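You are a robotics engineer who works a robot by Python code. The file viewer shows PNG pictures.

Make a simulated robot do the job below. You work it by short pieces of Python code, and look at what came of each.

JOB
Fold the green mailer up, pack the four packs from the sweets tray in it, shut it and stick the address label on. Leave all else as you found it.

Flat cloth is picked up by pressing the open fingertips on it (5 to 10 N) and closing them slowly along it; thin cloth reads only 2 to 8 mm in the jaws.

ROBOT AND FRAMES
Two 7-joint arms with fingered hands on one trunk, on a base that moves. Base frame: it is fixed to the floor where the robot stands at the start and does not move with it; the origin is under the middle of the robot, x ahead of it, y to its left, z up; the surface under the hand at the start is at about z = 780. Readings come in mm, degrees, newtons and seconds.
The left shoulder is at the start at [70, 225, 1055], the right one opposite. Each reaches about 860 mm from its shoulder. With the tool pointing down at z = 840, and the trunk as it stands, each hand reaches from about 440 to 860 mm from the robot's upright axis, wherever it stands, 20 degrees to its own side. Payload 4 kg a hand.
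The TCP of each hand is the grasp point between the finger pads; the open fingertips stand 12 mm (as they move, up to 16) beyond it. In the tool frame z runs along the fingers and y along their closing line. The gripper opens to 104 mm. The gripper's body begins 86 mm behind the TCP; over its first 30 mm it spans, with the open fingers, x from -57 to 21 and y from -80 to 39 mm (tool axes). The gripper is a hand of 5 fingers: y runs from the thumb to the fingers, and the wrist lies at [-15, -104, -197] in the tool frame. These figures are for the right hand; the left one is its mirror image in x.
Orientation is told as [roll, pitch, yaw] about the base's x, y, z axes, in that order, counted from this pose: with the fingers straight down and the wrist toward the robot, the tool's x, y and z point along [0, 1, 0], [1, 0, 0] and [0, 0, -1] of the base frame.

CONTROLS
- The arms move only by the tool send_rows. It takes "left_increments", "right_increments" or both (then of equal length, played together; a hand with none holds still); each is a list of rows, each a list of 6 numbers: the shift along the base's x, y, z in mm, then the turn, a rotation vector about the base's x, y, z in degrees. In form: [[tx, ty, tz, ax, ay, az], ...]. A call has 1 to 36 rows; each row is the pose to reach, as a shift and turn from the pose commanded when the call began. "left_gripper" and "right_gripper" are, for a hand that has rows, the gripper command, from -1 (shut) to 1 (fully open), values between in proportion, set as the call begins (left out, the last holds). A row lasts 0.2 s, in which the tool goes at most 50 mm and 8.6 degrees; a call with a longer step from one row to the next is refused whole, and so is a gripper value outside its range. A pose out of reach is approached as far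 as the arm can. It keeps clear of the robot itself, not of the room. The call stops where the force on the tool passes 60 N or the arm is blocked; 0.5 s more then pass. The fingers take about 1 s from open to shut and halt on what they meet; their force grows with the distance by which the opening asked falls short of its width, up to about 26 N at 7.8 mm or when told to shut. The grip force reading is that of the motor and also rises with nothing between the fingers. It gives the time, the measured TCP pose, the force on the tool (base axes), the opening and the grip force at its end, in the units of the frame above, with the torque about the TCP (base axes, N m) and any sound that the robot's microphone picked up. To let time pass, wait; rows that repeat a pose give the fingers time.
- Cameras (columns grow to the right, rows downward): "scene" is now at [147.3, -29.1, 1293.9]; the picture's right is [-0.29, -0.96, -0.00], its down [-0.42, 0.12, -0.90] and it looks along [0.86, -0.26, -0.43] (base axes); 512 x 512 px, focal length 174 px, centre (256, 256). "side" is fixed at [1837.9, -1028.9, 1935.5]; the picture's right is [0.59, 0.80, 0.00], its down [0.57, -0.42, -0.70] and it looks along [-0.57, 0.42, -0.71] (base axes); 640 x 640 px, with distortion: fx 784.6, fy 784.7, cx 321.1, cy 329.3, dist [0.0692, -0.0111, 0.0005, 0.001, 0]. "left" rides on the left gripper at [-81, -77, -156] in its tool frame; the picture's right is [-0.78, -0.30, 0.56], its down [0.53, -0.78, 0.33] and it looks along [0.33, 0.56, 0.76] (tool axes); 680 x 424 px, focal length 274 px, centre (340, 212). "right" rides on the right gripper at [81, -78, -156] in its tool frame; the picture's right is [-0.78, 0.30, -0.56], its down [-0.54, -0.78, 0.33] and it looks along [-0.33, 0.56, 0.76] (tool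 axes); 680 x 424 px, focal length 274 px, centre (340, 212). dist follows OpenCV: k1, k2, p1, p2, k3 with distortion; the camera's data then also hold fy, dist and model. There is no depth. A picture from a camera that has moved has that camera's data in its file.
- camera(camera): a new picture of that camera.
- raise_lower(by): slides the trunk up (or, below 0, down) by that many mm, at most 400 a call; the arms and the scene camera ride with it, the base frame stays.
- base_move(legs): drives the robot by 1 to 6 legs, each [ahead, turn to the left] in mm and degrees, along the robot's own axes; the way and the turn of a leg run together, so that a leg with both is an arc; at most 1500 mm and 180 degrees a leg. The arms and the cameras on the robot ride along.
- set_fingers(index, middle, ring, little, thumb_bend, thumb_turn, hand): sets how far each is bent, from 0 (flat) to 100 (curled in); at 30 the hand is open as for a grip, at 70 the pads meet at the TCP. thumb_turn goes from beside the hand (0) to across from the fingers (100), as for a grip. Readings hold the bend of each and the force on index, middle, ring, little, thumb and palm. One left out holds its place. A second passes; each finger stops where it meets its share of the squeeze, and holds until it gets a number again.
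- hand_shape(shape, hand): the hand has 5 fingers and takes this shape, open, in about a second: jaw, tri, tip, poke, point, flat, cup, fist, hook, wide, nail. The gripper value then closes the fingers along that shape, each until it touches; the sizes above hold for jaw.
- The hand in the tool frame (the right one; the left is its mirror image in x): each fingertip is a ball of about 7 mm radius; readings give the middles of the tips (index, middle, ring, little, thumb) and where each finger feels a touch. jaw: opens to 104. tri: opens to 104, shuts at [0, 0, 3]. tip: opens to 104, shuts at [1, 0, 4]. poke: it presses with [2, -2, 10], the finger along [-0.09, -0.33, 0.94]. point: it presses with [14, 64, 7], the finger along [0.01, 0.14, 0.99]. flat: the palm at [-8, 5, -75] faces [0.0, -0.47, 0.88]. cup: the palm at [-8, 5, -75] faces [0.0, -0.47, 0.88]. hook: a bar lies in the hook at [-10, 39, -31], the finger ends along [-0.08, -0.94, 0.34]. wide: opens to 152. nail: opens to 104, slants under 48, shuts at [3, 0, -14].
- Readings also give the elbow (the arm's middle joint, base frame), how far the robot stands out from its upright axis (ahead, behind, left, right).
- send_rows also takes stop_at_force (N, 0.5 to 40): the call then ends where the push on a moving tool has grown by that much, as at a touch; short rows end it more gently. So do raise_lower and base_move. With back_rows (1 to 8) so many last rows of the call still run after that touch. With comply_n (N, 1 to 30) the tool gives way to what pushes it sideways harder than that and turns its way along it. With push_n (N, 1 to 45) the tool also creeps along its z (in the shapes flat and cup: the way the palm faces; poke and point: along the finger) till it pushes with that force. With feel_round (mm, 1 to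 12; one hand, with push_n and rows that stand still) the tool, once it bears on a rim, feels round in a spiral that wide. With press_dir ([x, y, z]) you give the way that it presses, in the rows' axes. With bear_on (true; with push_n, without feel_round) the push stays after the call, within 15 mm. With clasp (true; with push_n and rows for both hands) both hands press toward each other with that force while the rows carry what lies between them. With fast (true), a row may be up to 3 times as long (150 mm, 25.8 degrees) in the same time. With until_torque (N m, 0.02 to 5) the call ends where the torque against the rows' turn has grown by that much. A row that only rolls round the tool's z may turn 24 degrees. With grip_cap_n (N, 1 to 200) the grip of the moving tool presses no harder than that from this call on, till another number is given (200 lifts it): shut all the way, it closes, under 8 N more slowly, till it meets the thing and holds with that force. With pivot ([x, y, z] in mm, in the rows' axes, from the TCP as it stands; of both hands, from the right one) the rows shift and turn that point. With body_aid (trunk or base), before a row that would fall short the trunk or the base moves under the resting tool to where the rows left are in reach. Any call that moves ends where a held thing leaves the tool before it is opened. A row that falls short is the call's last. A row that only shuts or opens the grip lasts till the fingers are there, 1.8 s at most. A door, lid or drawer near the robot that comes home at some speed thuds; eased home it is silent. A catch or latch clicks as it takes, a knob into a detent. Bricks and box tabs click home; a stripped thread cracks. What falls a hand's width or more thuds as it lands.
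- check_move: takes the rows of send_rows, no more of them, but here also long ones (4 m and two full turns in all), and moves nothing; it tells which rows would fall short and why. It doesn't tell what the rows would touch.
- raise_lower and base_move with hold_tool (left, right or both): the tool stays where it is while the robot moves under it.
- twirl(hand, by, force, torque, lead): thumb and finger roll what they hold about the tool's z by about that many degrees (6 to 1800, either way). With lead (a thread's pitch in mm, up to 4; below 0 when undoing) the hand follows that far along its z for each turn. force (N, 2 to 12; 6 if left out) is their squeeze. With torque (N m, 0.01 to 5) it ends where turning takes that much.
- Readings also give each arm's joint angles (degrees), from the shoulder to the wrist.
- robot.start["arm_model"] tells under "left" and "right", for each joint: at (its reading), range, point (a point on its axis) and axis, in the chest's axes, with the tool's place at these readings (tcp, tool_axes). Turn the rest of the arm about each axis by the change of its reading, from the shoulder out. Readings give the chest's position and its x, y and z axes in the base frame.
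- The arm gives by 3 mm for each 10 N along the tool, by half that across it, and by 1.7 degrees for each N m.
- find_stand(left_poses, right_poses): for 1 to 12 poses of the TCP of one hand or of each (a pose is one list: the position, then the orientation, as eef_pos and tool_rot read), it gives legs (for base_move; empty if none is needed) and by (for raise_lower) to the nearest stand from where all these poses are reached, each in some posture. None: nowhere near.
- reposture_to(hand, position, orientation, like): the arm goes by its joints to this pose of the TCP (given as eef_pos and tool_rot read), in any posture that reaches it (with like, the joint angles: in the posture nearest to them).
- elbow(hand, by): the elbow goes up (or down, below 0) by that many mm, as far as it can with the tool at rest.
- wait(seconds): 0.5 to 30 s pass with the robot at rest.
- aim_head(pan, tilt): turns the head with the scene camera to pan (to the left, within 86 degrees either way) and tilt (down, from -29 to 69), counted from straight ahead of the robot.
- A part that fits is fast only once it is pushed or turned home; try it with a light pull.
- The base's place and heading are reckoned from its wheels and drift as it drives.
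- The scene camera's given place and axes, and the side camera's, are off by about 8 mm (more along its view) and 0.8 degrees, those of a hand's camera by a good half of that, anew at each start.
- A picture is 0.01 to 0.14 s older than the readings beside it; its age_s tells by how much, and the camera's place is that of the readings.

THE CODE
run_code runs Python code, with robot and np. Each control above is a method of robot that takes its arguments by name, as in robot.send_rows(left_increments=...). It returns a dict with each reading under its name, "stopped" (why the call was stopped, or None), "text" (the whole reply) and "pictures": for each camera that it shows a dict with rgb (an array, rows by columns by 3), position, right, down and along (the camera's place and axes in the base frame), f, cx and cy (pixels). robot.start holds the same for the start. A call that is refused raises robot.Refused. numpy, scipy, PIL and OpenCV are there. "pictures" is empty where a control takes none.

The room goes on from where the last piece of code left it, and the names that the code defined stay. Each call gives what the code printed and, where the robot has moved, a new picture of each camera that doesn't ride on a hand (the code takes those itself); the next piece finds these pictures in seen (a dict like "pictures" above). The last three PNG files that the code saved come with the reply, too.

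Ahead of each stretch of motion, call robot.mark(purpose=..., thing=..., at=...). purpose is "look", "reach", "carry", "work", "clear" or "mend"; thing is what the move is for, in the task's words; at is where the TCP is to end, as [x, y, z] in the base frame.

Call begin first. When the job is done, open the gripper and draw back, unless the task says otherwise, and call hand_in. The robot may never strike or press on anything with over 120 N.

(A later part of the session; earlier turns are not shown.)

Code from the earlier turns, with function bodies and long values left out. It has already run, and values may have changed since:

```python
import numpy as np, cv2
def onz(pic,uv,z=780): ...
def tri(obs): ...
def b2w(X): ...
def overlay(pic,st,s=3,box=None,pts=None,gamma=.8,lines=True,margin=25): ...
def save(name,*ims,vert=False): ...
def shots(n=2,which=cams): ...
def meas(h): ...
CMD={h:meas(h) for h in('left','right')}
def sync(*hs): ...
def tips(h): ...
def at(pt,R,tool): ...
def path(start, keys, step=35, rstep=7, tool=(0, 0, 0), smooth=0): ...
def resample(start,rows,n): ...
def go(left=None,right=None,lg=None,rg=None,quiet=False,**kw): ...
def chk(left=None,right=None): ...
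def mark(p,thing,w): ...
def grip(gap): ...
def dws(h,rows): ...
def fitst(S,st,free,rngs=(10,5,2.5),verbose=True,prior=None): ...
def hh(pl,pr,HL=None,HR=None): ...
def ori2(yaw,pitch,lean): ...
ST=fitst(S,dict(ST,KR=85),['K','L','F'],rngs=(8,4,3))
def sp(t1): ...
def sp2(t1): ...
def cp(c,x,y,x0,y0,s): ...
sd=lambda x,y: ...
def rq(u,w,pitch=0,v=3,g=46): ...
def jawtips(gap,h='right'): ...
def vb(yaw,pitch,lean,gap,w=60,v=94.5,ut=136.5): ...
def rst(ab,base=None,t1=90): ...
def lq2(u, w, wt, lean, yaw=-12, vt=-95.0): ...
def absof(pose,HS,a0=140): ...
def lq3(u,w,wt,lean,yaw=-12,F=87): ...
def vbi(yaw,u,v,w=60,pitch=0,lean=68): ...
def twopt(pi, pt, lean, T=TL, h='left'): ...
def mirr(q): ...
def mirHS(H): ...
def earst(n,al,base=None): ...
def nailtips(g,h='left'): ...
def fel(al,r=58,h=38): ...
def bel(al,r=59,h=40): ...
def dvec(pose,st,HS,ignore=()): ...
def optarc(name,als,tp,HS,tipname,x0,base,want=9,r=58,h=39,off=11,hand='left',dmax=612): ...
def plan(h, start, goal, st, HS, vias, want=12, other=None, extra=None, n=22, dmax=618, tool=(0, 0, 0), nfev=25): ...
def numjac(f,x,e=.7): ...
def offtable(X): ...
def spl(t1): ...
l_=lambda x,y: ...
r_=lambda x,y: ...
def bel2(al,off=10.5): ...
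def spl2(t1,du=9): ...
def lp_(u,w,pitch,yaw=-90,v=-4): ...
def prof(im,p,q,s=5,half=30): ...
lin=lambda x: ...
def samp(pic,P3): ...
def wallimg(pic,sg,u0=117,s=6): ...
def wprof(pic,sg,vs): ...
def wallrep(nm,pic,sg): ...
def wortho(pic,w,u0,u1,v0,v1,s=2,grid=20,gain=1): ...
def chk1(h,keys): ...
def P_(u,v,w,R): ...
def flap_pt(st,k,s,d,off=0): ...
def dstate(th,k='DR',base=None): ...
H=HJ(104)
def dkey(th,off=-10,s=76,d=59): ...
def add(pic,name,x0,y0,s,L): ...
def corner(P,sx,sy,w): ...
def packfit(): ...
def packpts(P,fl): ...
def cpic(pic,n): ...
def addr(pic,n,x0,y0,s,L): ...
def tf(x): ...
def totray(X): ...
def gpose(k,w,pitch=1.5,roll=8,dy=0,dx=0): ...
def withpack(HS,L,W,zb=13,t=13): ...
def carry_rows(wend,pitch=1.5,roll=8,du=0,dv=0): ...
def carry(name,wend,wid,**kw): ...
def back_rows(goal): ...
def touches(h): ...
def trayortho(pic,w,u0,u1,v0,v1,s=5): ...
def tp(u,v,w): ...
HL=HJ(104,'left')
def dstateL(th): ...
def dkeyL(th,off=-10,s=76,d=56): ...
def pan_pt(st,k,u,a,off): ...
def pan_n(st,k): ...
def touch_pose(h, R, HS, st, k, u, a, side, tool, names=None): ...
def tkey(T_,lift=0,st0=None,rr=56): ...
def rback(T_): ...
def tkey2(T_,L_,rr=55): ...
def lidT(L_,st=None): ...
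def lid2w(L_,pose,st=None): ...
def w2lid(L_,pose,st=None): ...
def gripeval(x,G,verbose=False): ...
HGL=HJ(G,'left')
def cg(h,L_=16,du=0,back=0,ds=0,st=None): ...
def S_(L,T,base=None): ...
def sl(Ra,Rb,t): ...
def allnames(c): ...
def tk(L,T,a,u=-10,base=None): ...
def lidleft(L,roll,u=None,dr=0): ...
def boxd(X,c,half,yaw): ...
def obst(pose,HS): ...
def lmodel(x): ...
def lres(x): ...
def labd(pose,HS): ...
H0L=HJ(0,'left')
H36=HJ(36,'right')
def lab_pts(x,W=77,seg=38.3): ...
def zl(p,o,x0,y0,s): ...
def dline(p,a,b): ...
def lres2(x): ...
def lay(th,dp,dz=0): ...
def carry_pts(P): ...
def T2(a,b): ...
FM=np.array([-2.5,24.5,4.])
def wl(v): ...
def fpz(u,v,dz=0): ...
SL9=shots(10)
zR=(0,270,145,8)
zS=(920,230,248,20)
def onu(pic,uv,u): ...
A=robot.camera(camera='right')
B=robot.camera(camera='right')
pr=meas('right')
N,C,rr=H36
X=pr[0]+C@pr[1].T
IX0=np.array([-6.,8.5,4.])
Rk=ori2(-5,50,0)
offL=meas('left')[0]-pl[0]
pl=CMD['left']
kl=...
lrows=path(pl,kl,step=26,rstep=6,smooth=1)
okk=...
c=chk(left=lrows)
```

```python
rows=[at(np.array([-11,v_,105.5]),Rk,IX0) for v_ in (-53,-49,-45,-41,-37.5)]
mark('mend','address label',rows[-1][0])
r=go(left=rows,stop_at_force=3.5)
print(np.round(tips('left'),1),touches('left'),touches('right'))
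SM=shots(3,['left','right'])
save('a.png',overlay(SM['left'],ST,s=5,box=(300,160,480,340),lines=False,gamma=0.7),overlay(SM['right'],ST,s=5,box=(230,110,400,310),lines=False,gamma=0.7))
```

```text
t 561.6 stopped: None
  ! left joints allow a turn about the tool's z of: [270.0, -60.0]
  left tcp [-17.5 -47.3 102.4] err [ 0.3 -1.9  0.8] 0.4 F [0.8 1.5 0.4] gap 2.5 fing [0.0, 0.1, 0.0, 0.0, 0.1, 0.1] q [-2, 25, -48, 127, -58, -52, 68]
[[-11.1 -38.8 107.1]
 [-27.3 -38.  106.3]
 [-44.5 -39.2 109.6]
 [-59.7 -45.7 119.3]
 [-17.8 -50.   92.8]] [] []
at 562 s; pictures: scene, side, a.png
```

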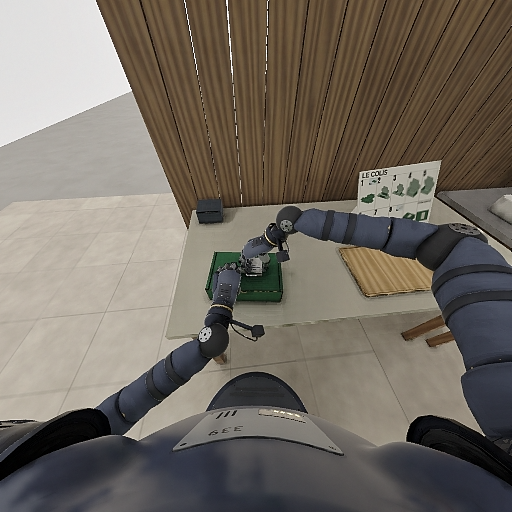

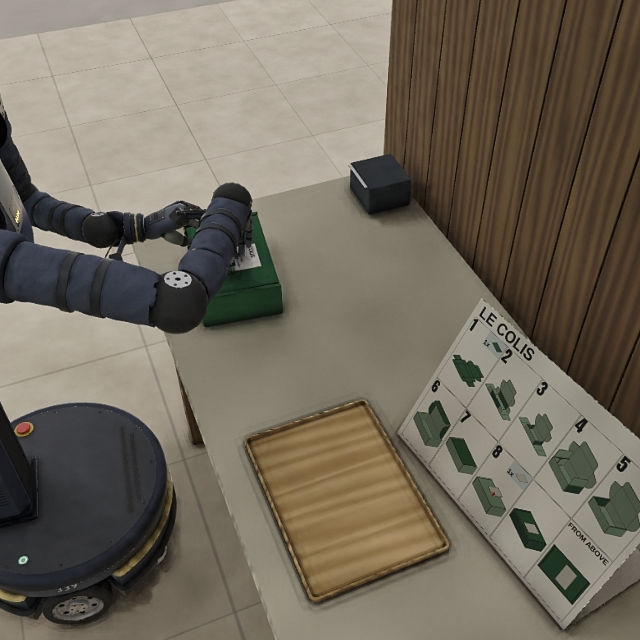

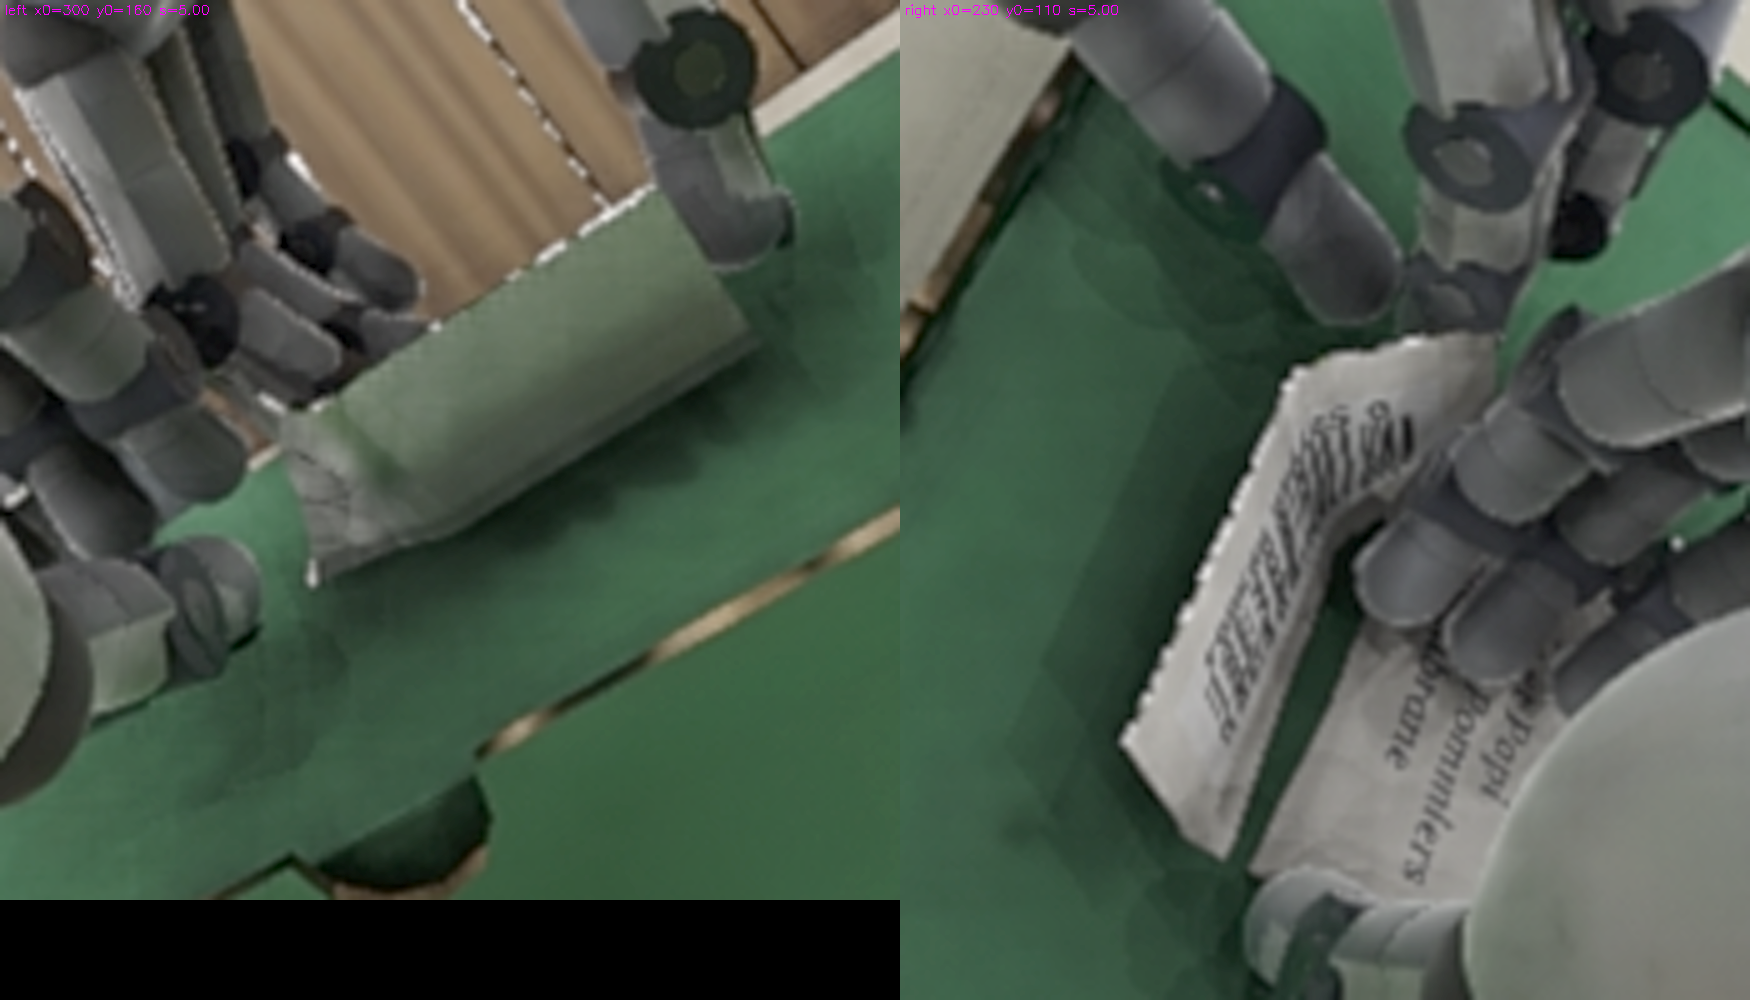

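```python
rows=[at(np.array(p,float),Rk,IX0) for p in [(-17,-40,106),(-27,-42,107),(-42,-44,112),(-62,-44,120),(-85,-40,130)]]
mark('clear','address label',rows[-1][0])
r=go(left=rows)
SM=shots(3,['left','right'])
save('a.png',overlay(SM['left'],ST,s=3.5,box=(330,130,620,424),lines=False,gamma=0.7),overlay(SM['right'],ST,s=5,box=(210,110,400,310),lines=False,gamma=0.7))
```

```text
t 563.1 stopped: None
  ! left joints allow a turn about the tool's z of: [300.0, -70.0]
  left tcp [-92. -49. 127.] err [-0.3 -1.   0.9] 0.4 F [ 0.7  0.3 -0.2] gap 2.5 fing [0.0, 0.1, 0.1, 0.0, 0.0, 0.1] q [-5, 39, -40, 134, -50, -50, 72]
at 563 s; pictures: scene, side, a.png
```

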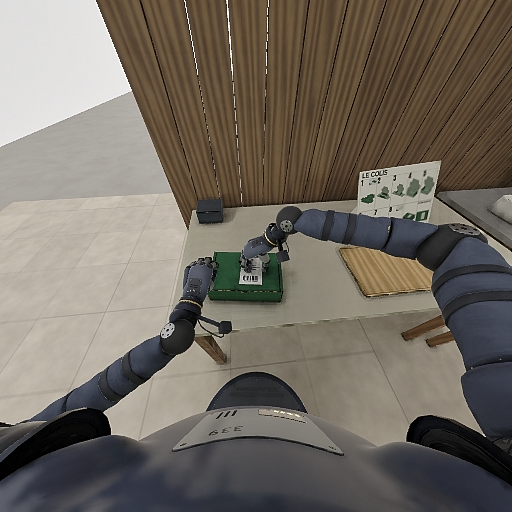

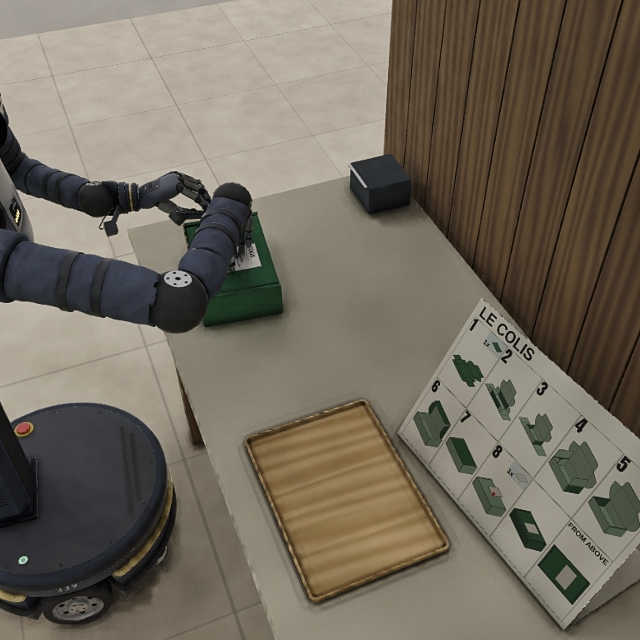

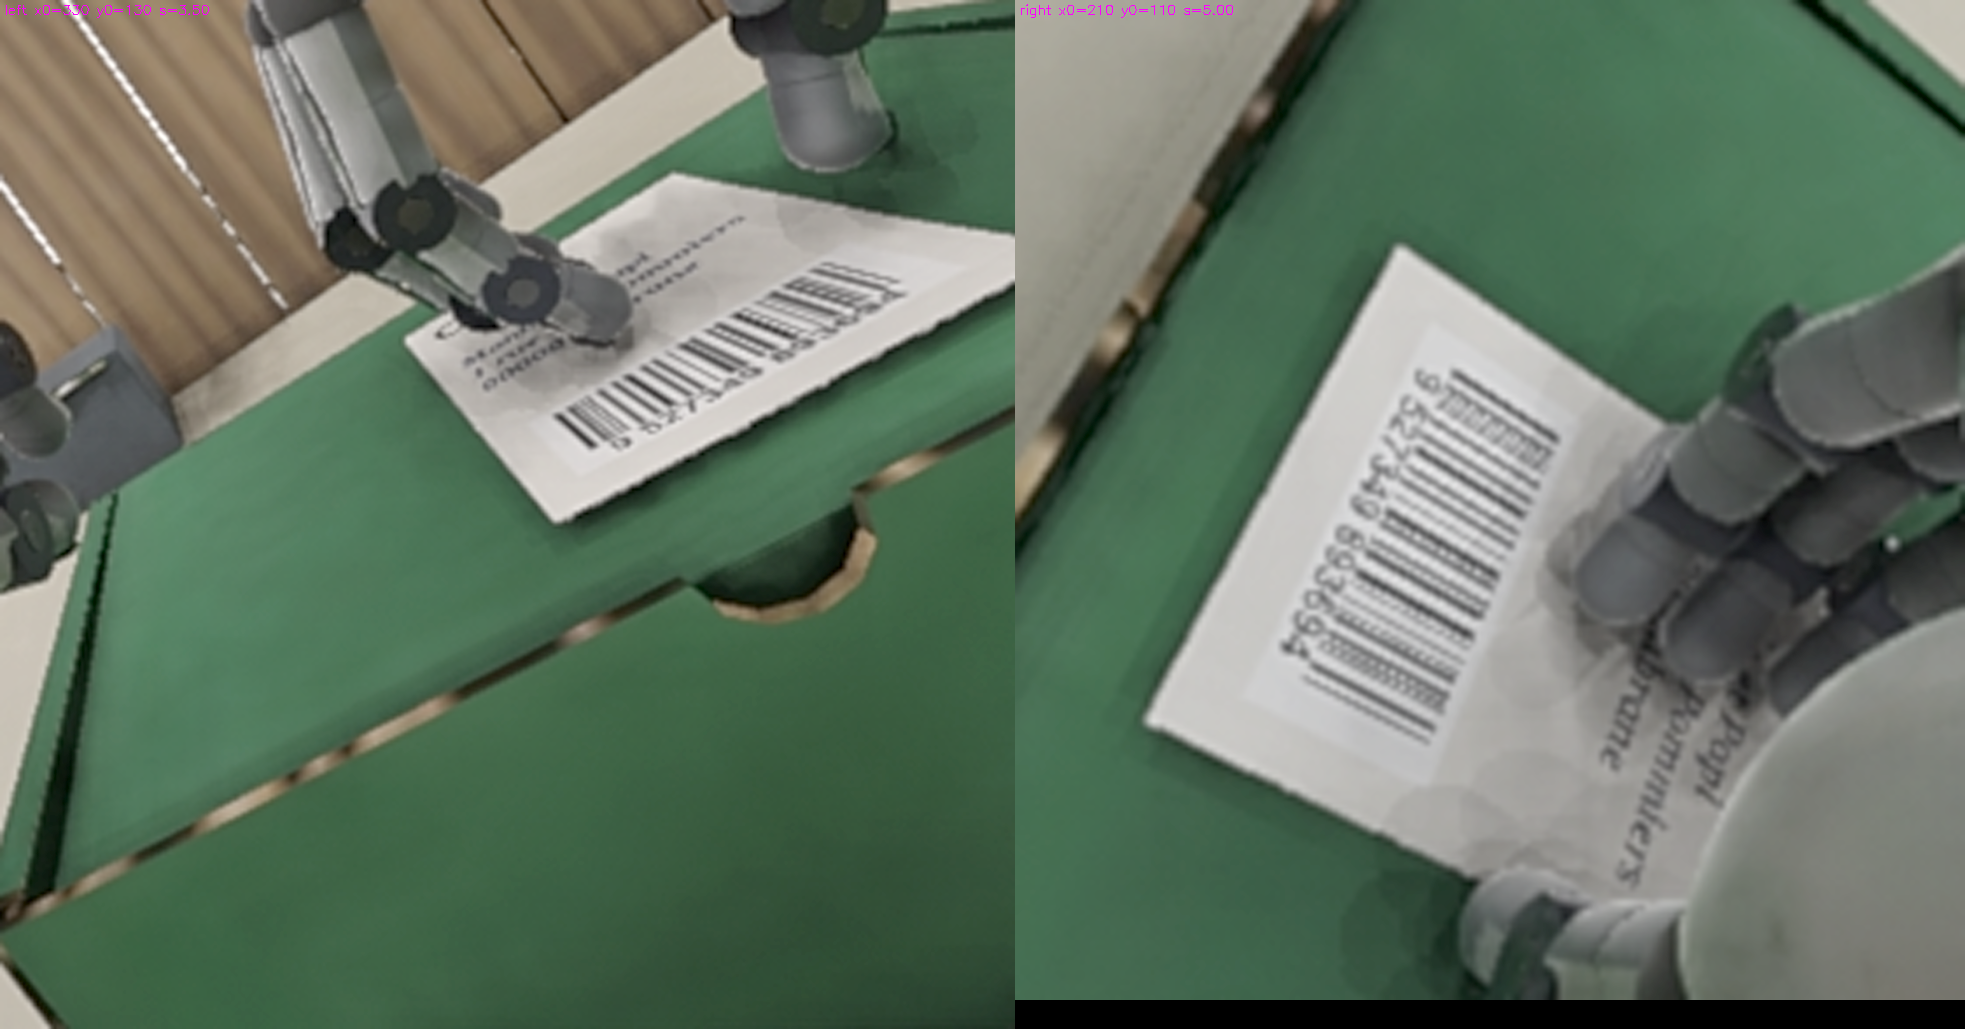

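```python
sync('right'); pr=CMD['right']; f0=pr[0]+pr[1]@FM; print(f0)
way=[f0[:2],np.array([18.5,-57]),np.array([-8,-57]),np.array([-9,28]),np.array([44,28]),np.array([45,-57])]
P=[f0[:2],f0[:2]]
for a,b in zip(way[:-1],way[1:]):
    k=int(np.ceil(np.linalg.norm(b-a)/10.5)); P+=[a+(b-a)*(i+1)/k for i in range(k)]
P+=[P[-1]]
rows=[at(np.array([p[0],p[1],f0[2]+0.028*(p[1]-f0[1])]),pr[1],FM) for p in P]
print(len(rows),min(hh(CMD['left'],b,H0L,H36)[0] for b in rows))
c=chk(right=rows)
if 'every row is in reach' in c['text']:
    mark('work','address label',rows[-1][0])
    r=go(right=rows,push_n=9,press_dir=[0,0,-1]); sync('right')
    print(np.round(tips('right'),1),touches('right'))
    SM=shots(4)
    stb=fitst(SM,ST,['u','v','yaw'])
    save('a.png',overlay(SM['left'],ST,s=3,box=(330,110,680,424),lines=False,gamma=0.7),overlay(SM['right'],ST,s=3,box=(200,40,480,340),lines=False,gamma=0.7))
```

```text
[ 17.05346127 -13.58081618  85.49704174]
35 34
check: every row is in reach
right fingertips at the last pose, as now bent (base frame): [[696.0, -515.0, 866.0], [704.0, -500.0, 865.0], [710.0, -484.0, 869.0], [714.0, -470.0, 882.0], [744.0, -532.0, 871.0]]
t 570.4 stopped: None
  ! right_touch: [[8.0, 27.1, 12.2], [-11.8, 24.0, 12.3], -, -, -]
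  ! right joints allow a turn about the tool's z of: [170.0, -160.0]
  right tcp [ 68.2 -58.6  90.2] err [0. 0. 0.] 0.0 F [-0.2  3.3  8.7] gap 35.1 fing [3.0, 5.1, 0.0, 0.0, 0.1, 0.0] q [76, 35, -90, 107, 85, -54, -16]
[[ 42.9 -63.6  84.1]
 [ 43.7 -46.2  84.1]
 [ 44.2 -29.1  88.4]
 [ 42.8 -14.2 101. ]
 [ 94.5 -60.1  88.8]] [(0, array([ 41.78476502, -64.89333549,  75.70022148])), (1, array([ 46.05379477, -45.3158225 ,  76.09565777]))]
{'side': 42, 'scene': 85, 'left': 34, 'right': 32} med 0.35 {'u': (36.3, 0.3), 'v': (-9.9, 0.3), 'yaw': (-0.4, 0.2)}
at 570 s; pictures: scene, side, a.png
```

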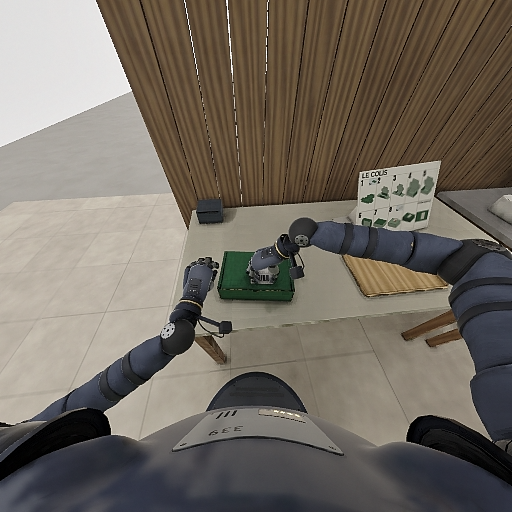

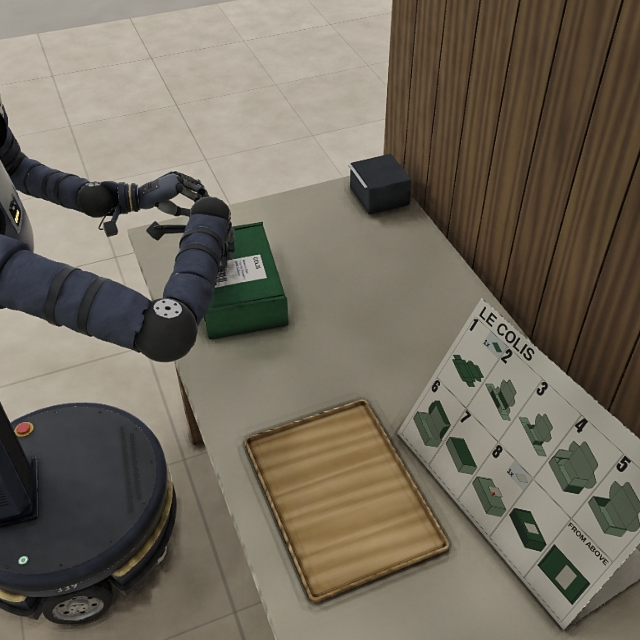

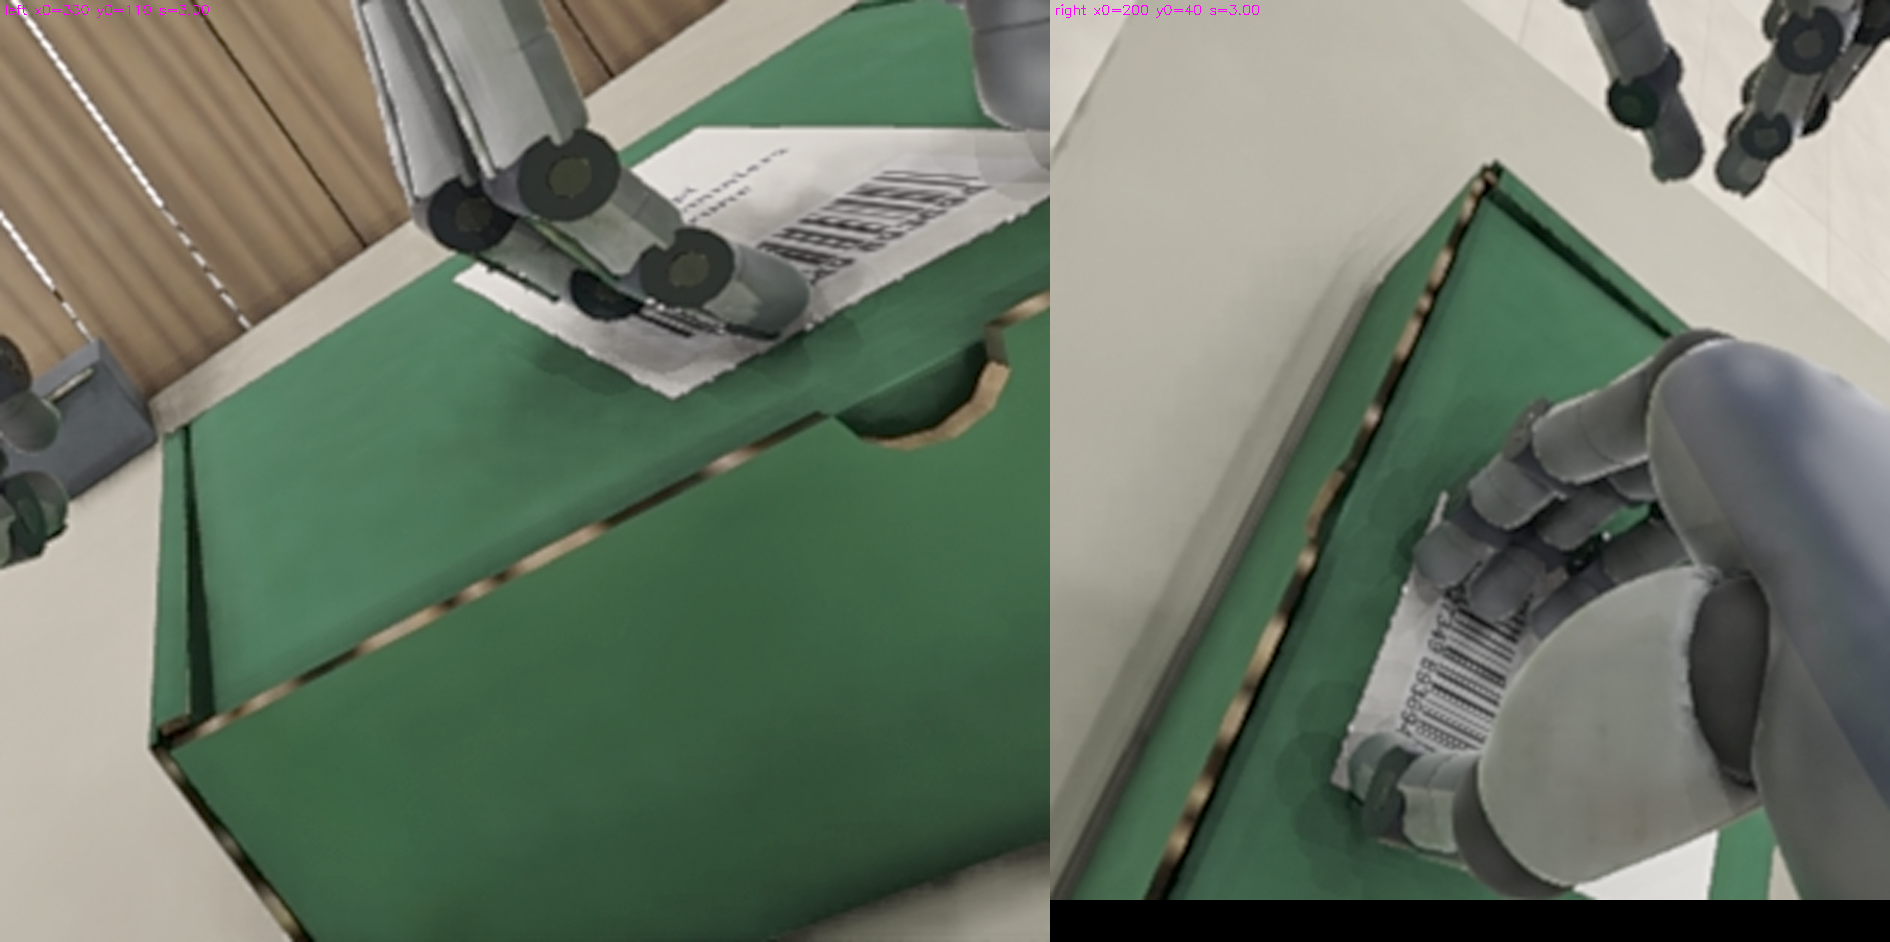

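```python
ST.update(u=stb['u'],v=stb['v'],yaw=stb['yaw'])
zR=(1050,200,40,3); zL=(0,330,110,3)
for nm,cam,p,z in [('near l','right',(1443,492),zR),('near r','right',(1333,783),zR),('near l','left',(675,400),zL),('far l','left',(455,280),zL),('far r','left',(697,127),zL)]:
    print(nm,np.round(b2w(onz(SM[cam],zl(p,*z),780.32+(76 if 'near' in nm else 79.5))),1))
RW2=ori2(89,0.3,0)
pr=CMD['right']
rows=[(pr[0]+[-1,0,7],sl(pr[1],RW2,0.2)),(np.array([60,-57,97.]),sl(pr[1],RW2,0.8)),(np.array([55.5,-56,94.]),RW2)]
mark('work','address label',np.array([55.5,28,91.]))
r=go(right=rows); sync('right')
r=go(right=[CMD['right']]*4,push_n=15,press_dir=[0,0,-1]); sync('right')
print(np.round(tips('right'),1),touches('right'))
```

```text
near l [ 21.1 -67.6  76. ]
near r [ 98.1 -66.9  76. ]
near l [ 21.9 -64.8  76. ]
far l [22.4 53.6 79.5]
far r [102.1  57.4  79.5]
t 571.5 stopped: None
  ! right joints allow a turn about the tool's z of: [170.0, -160.0]
  right tcp [ 56.2 -58.7  89.4] err [ 0.7 -2.7 -4.6] 0.6 F [ 1.3 -0.6 -0.9] gap 34.9 fing [0.1, 0.0, 0.1, 0.0, 0.0, 0.0] q [74, 35, -88, 105, 89, -52, -23]
t 572.5 stopped: None
  ! left_mean force: [-0.2, -0.13, 0.31]
  ! right_mean force: [0.52, -0.86, 11.94]
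  ! right_touch: [[7.2, 26.1, 11.7], [-13.3, 22.8, 10.6], -, -, [4.2, -30.4, 11.5]]
  ! right joints allow a turn about the tool's z of: [170.0, -160.0]
  right tcp [ 54.3 -59.2  88.3] err [0. 0. 0.] 0.0 F [ 0.2 -1.1 15.3] gap 36.2 fing [1.8, 4.4, 0.0, 0.0, 9.0, 0.0] q [73, 35, -88, 105, 88, -52, -23]
[[ 30.3 -64.8  83.7]
 [ 29.1 -48.4  84.2]
 [ 28.9 -30.8  88.3]
 [ 27.8 -15.8 100.9]
 [ 80.9 -58.7  85.7]] [(0, array([ 28.15815312, -66.0128077 ,  76.51814734])), (1, array([ 31.7295857 , -45.56062527,  77.65968275])), (4, array([ 84.69272629, -63.76787702,  76.82199376]))]
at 573 s; pictures: scene, side
```

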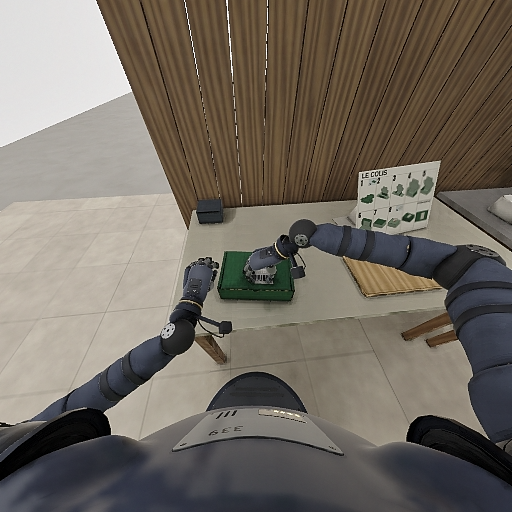

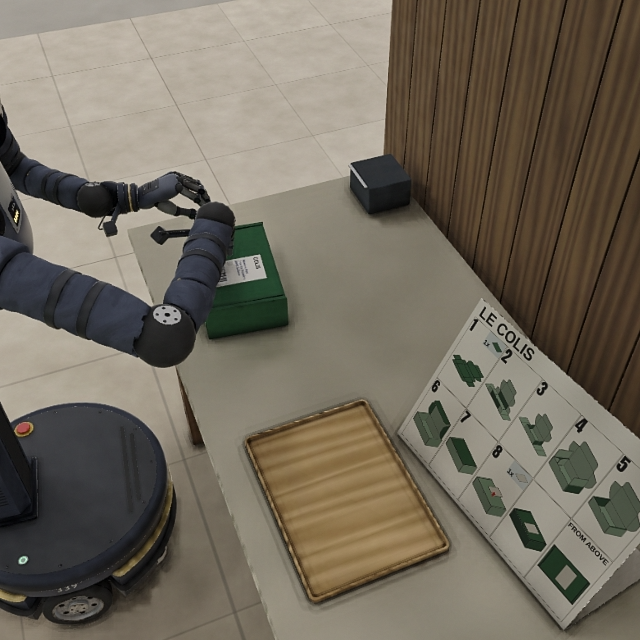

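```python
pr=CMD['right']
dvs=list(np.linspace(7,91,11))+[91]
rows=[(pr[0]+np.array([dv*0.03,dv,0.028*dv]),pr[1]) for dv in dvs]
r=go(right=rows,push_n=15,press_dir=[0,0,-1]); sync('right')
print(np.round(tips('right'),1),touches('right'))
SM=shots(4)
stb=fitst(SM,ST,['u','v','yaw'])
save('a.png',overlay(SM['left'],ST,s=3,box=(330,110,680,424),lines=False,gamma=0.7),overlay(SM['right'],ST,s=3,box=(120,100,420,400),lines=False,gamma=0.7))
```

```text
t 575.4 stopped: None
  ! right_touch: [-, [-14.2, 23.2, 12.1], -, -, [4.2, -29.5, 12.2]]
  ! right joints allow a turn about the tool's z of: [200.0, -120.0]
  right tcp [56.5 29.  90.5] err [0. 0. 0.] 0.0 F [-0.3 -6.4 15. ] gap 35.2 fing [0.0, 9.3, 0.0, 0.0, 7.0, 0.1] q [73, 27, -83, 83, 98, -57, -40]
[[ 31.   23.7  86.4]
 [ 30.7  40.6  87.1]
 [ 31.1  57.4  90.6]
 [ 30.1  72.4 103.2]
 [ 82.5  28.2  87.2]] [(1, array([33.45171435, 43.55601563, 78.49787134])), (4, array([85.90007151, 24.45396064, 78.12193741]))]
{'side': 33, 'scene': 116, 'left': 80, 'right': 42} med 0.6 {'u': (37.6, 0.2), 'v': (-4.0, 0.4), 'yaw': (0.8, 0.2)}
at 575 s; pictures: scene, side, a.png
```

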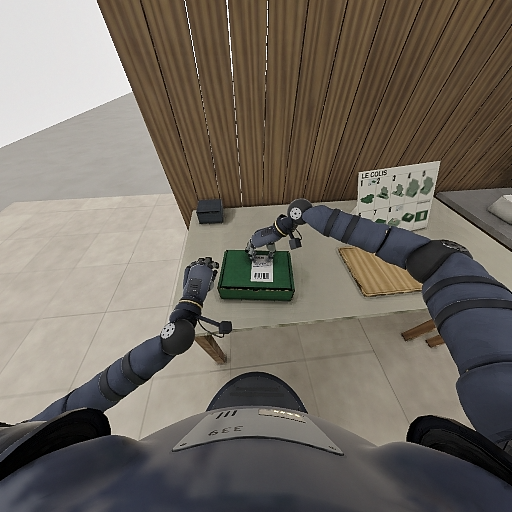

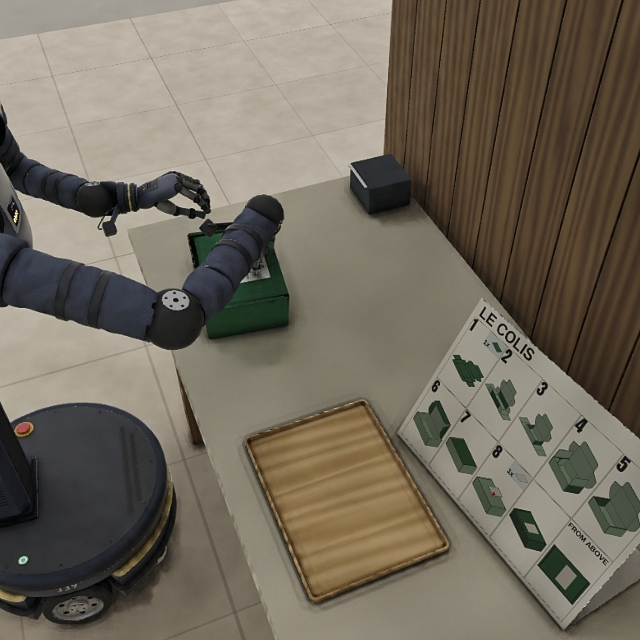

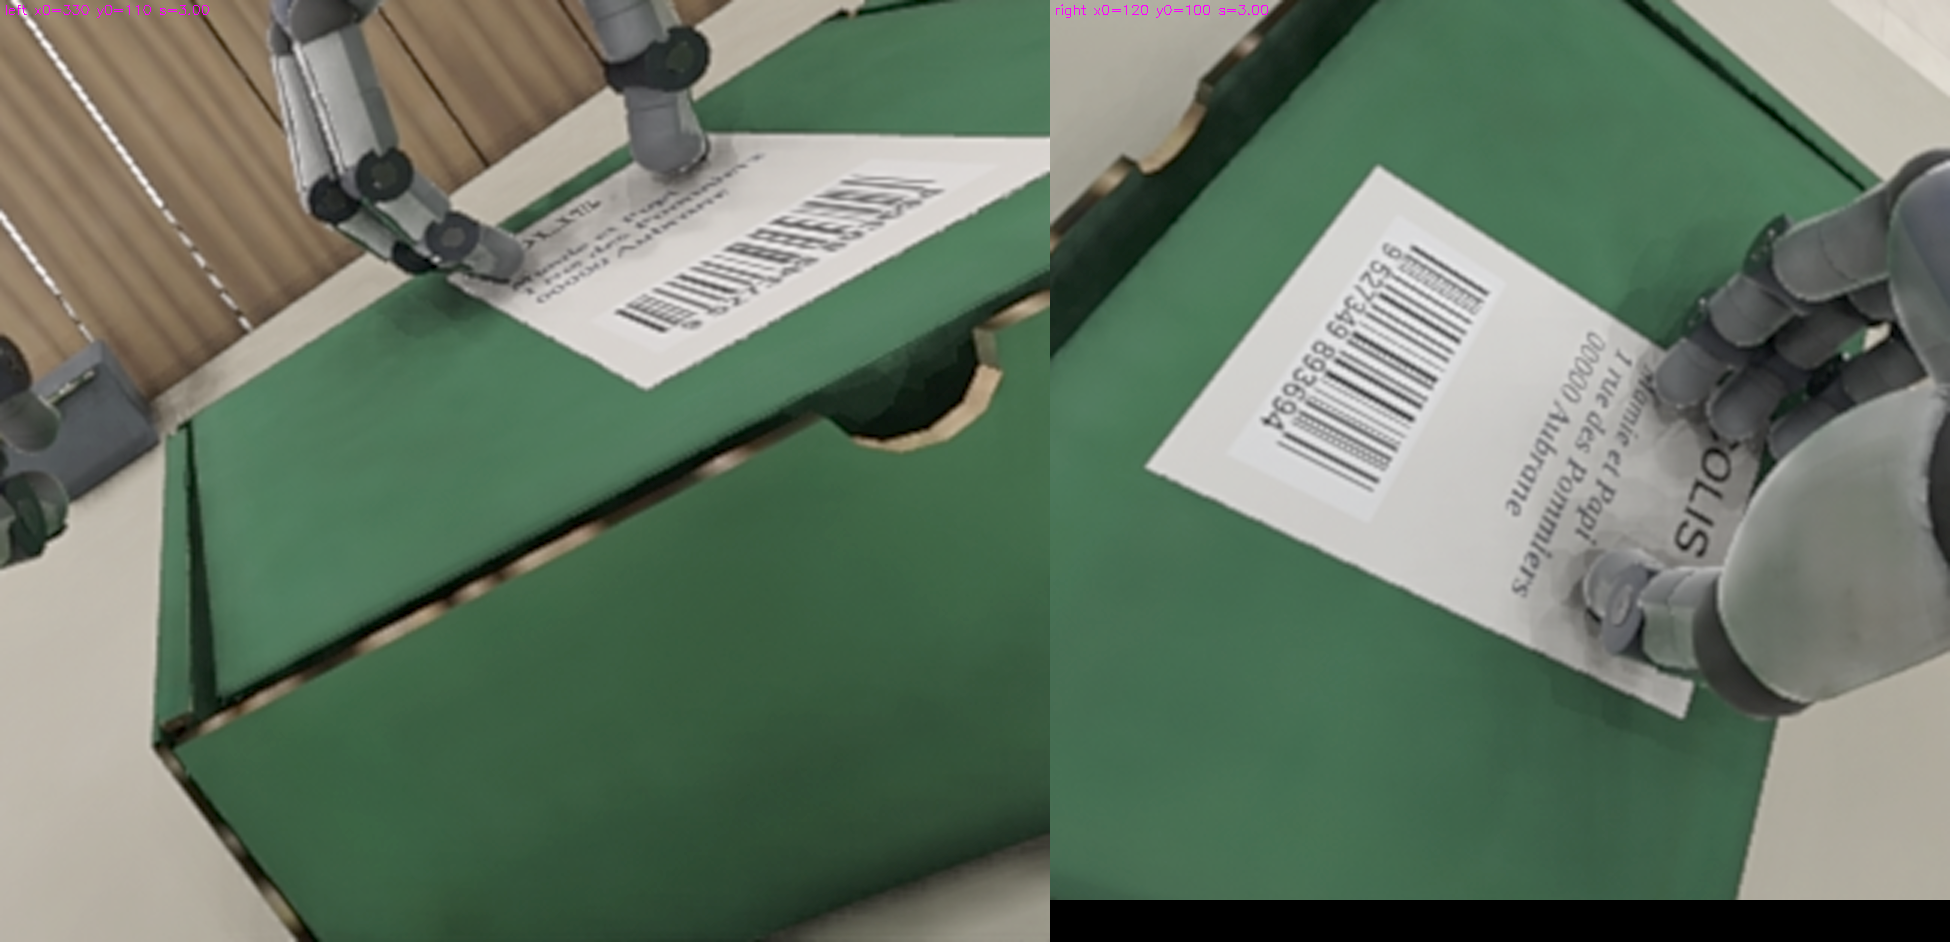

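```python
pr=CMD['right']
dvs=[-3,-7,-11,-15,-15]
rows=[(pr[0]+np.array([0,dv,0.028*dv]),pr[1]) for dv in dvs]
mark('mend','mailer lid',rows[-1][0])
r=go(right=rows,push_n=14,press_dir=[0,0,-1]); sync('right')
SM=shots(4)
stb=fitst(SM,ST,['u','v','yaw'])
save('a.png',overlay(SM['left'],ST,s=3,box=(330,110,680,424),lines=False,gamma=0.7),overlay(SM['right'],ST,s=2,box=(0,0,460,424),lines=False,gamma=0.7))
```

```text
t 576.9 stopped: None
  ! right_touch: [-, [-11.8, 24.9, 12.5], -, -, [1.1, -29.7, 11.9]]
  ! right joints allow a turn about the tool's z of: [190.0, -130.0]
  right tcp [57.6 19.7 90.3] err [0. 0. 0.] 0.0 F [-0.1  3.5 14. ] gap 36.6 fing [0.0, 5.6, 0.0, 0.0, 8.7, 0.0] q [73, 29, -83, 87, 96, -56, -38]
{'side': 38, 'scene': 114, 'left': 75, 'right': 42} med 0.57 {'u': (38.6, 0.2), 'v': (-9.7, 0.3), 'yaw': (-0.8, 0.2)}
at 577 s; pictures: scene, side, a.png
```

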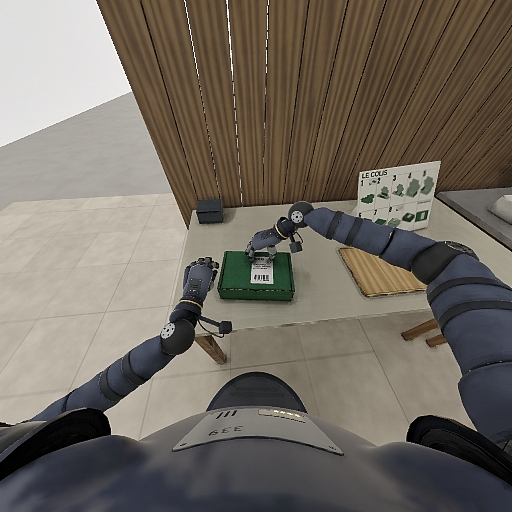

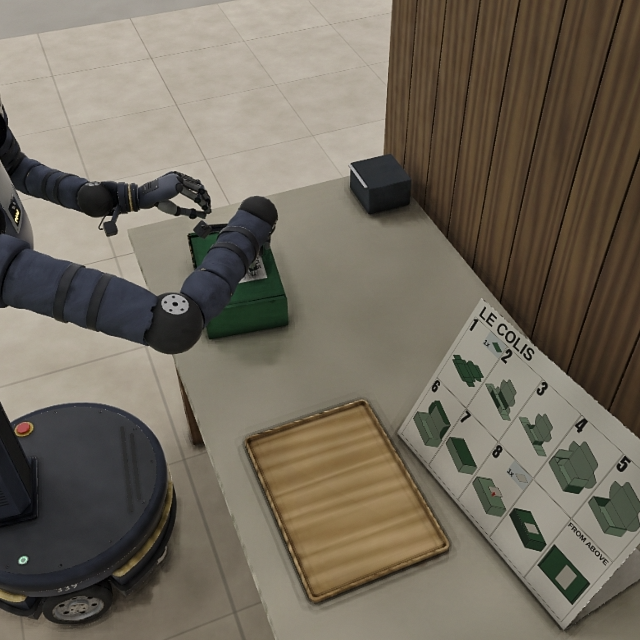

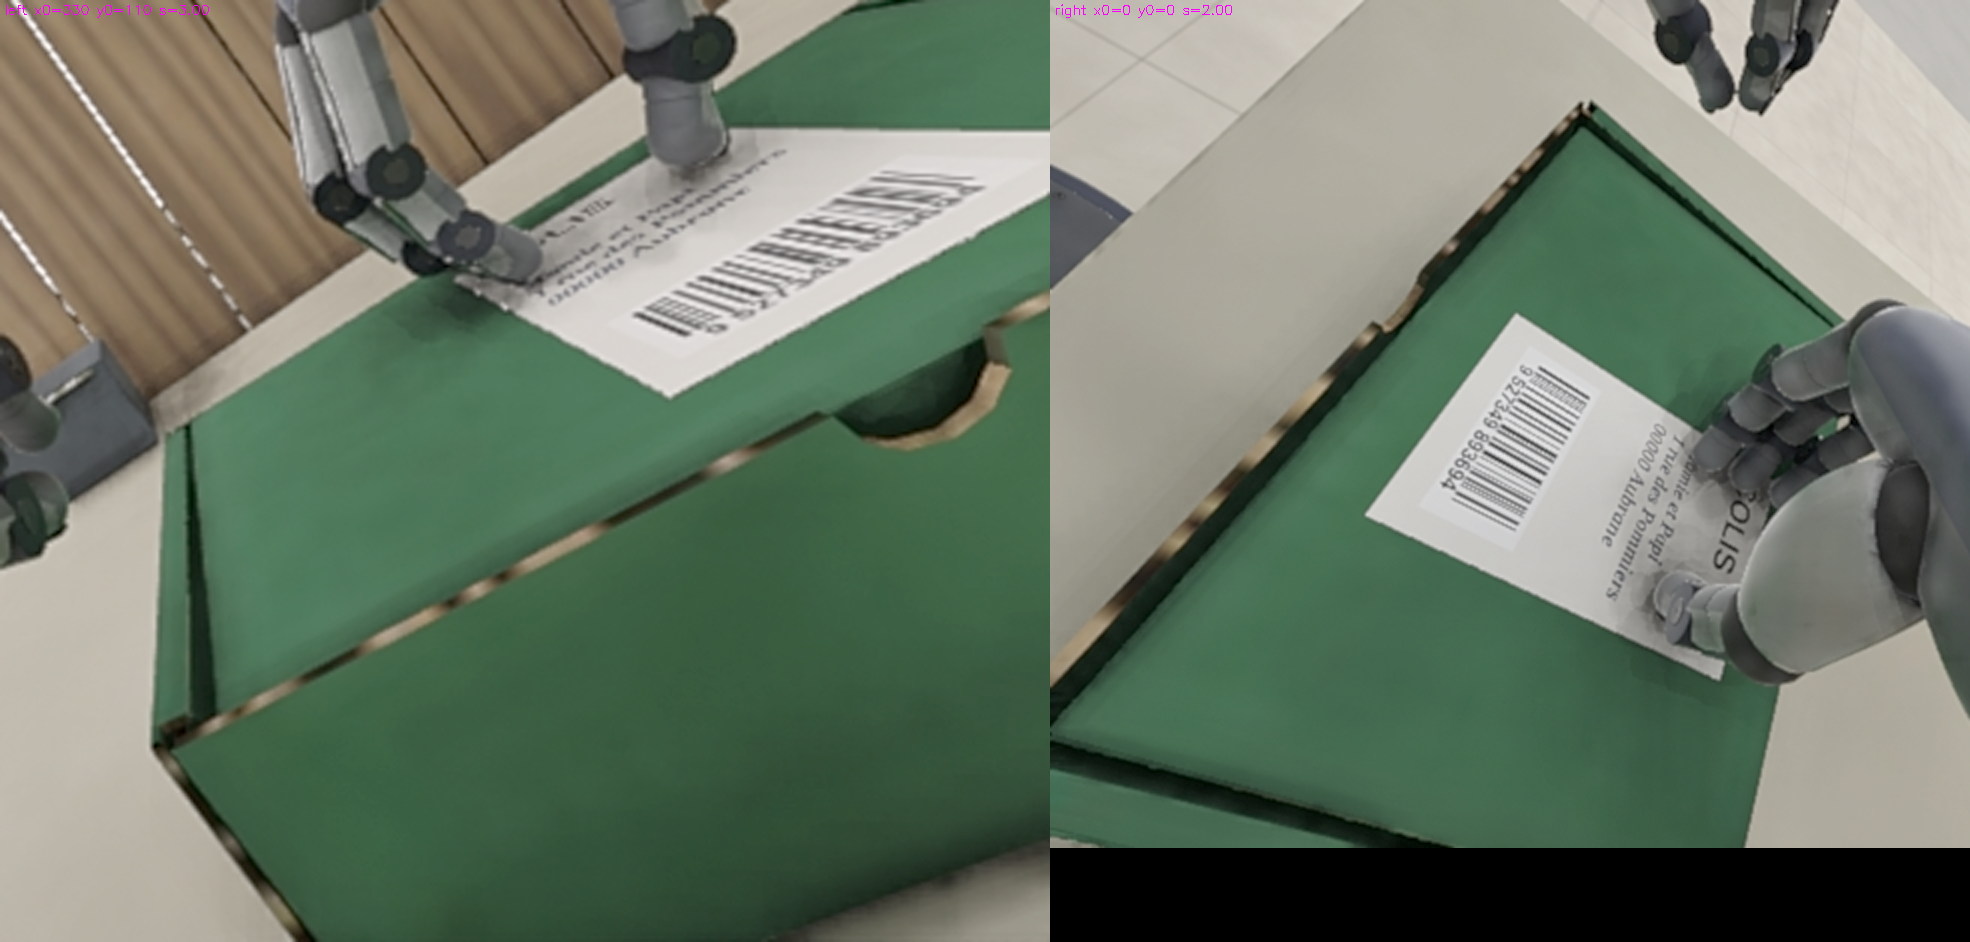

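```python
ST.update(u=38.5,v=-9.7,yaw=-0.5)
pr=CMD['right']
mark('clear','mailer',np.array([225,15,220.]))
r=go(right=[(pr[0]+[0,1,5],pr[1]),(pr[0]+[1,1,14],pr[1]),(pr[0]+[4,1,30],pr[1])]); sync('left','right')
pr=CMD['right']; pl=CMD['left']; Rr_=ori2(65,18,0); Rrest=ori2(-5,58,0)
rrows=path(pr,[(pr[0]+[25,0,50],sl(pr[1],Rr_,0.25)),(np.array([160,16,205.]),sl(pr[1],Rr_,0.7)),(np.array([235,15,222.]),Rr_)],step=32,rstep=6,smooth=1)
lrows=path(pl,[(np.array([-135,-28,160.]),sl(pl[1],Rrest,0.6)),(np.array([-220,5,190.]),Rrest)],step=32,rstep=6,smooth=1)
n=max(len(lrows),len(rrows)); lrows=resample(pl,lrows,n) if len(lrows)<n else lrows; rrows=resample(pr,rrows,n) if len(rrows)<n else rrows
okk=True
for i,(a,b) in enumerate(zip(lrows,rrows)):
    ca=obst(a,HGL if i<2 else HL)['box'][0]; cb=obst(b,H)['box'][0]; print(np.round(a[0]),ca,np.round(dws('left',[a])),np.round(b[0]),cb); okk&=min(ca,cb)>10
c=chk(left=lrows,right=rrows)
if okk and 'every row is in reach' in c['text']:
    r=go(left=lrows,right=rrows,lg=1,rg=1,grip_cap_n=200)
    SF=shots(6)
    save('a.png',overlay(SF['right'],ST,s=2.5,box=(0,0,680,424),lines=False,gamma=0.7))
    save('b.png',overlay(SF['scene'],ST,s=10,box=(208,238,305,310),lines=False,gamma=0.7),overlay(SF['side'],ST,s=6,box=(170,200,310,350),lines=False,gamma=0.7))
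```

```text
t 578.1 stopped: stopped in row 3 (right hand): the held thing left the tool; the commanded pose is now the measured one
  ! right joints allow a turn about the tool's z of: [190.0, -130.0]
  ! stopped in row 3 (right hand): the held thing left the tool; the commanded pose is now the measured one
  right tcp [60.2 17.1 96.3] err [0. 0. 0.] 0.0 F [-0.2  1.1 -0.2] gap 34.9 fing [0.0, 0.0, 0.0, 0.1, 0.1, 0.1] q [73, 29, -82, 87, 97, -58, -37]
[-107.  -42.  138.] 25 [283] [ 73.  17. 122.] 28
[-121.  -35.  148.] 42 [282] [ 86.  17. 147.] 51
[-135.  -28.  159.] 48 [282] [108.  17. 165.] 66
[-152.  -21.  166.] 65 [285] [131.  16. 182.] 84
[-169.  -15.  172.] 83 [288] [153.  16. 200.] 104
[-186.   -8.  178.] 101 [293] [179.  16. 209.] 122
[-203.   -2.  184.] 119 [299] [207.  15. 216.] 139
[-220.    5.  190.] 137 [306] [235.  15. 222.] 149
check: every row is in reach
left fingertips at the last pose, as now bent (base frame): [[490.0, -343.0, 976.0], [475.0, -335.0, 975.0], [459.0, -330.0, 978.0], [442.0, -331.0, 986.0], [480.0, -349.0, 961.0]]
right fingertips at the last pose, as now bent (base frame): [[882.0, -500.0, 1006.0], [895.0, -489.0, 1006.0], [908.0, -478.0, 1011.0], [921.0, -470.0, 1023.0], [919.0, -532.0, 992.0]]
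t 580.1 stopped: None
  ! left joints allow a turn about the tool's z of: [260.0, -120.0]
  ! right joints allow a turn about the tool's z of: [170.0, -160.0]
  left tcp [-219.7    4.5  191.2] err [ 0.3 -0.5  1.2] 0.3 F [ 1.1 -1.  -0.7] gap 97.1 fing [0.1, 0.0, 0.0, 0.0, 0.1, 0.0] q [-9, 58, -17, 130, -46, -35, 93]
  right tcp [234.7  13.  222.8] err [-0.3 -2.   0.8] 0.2 F [0.2 1.1 0.1] gap 97.7 fing [0.0, 0.0, 0.1, 0.0, 0.1, 0.1] q [70, 67, -68, 108, 111, -47, -34]
at 587 s; pictures: scene, side, a.png, b.png
```

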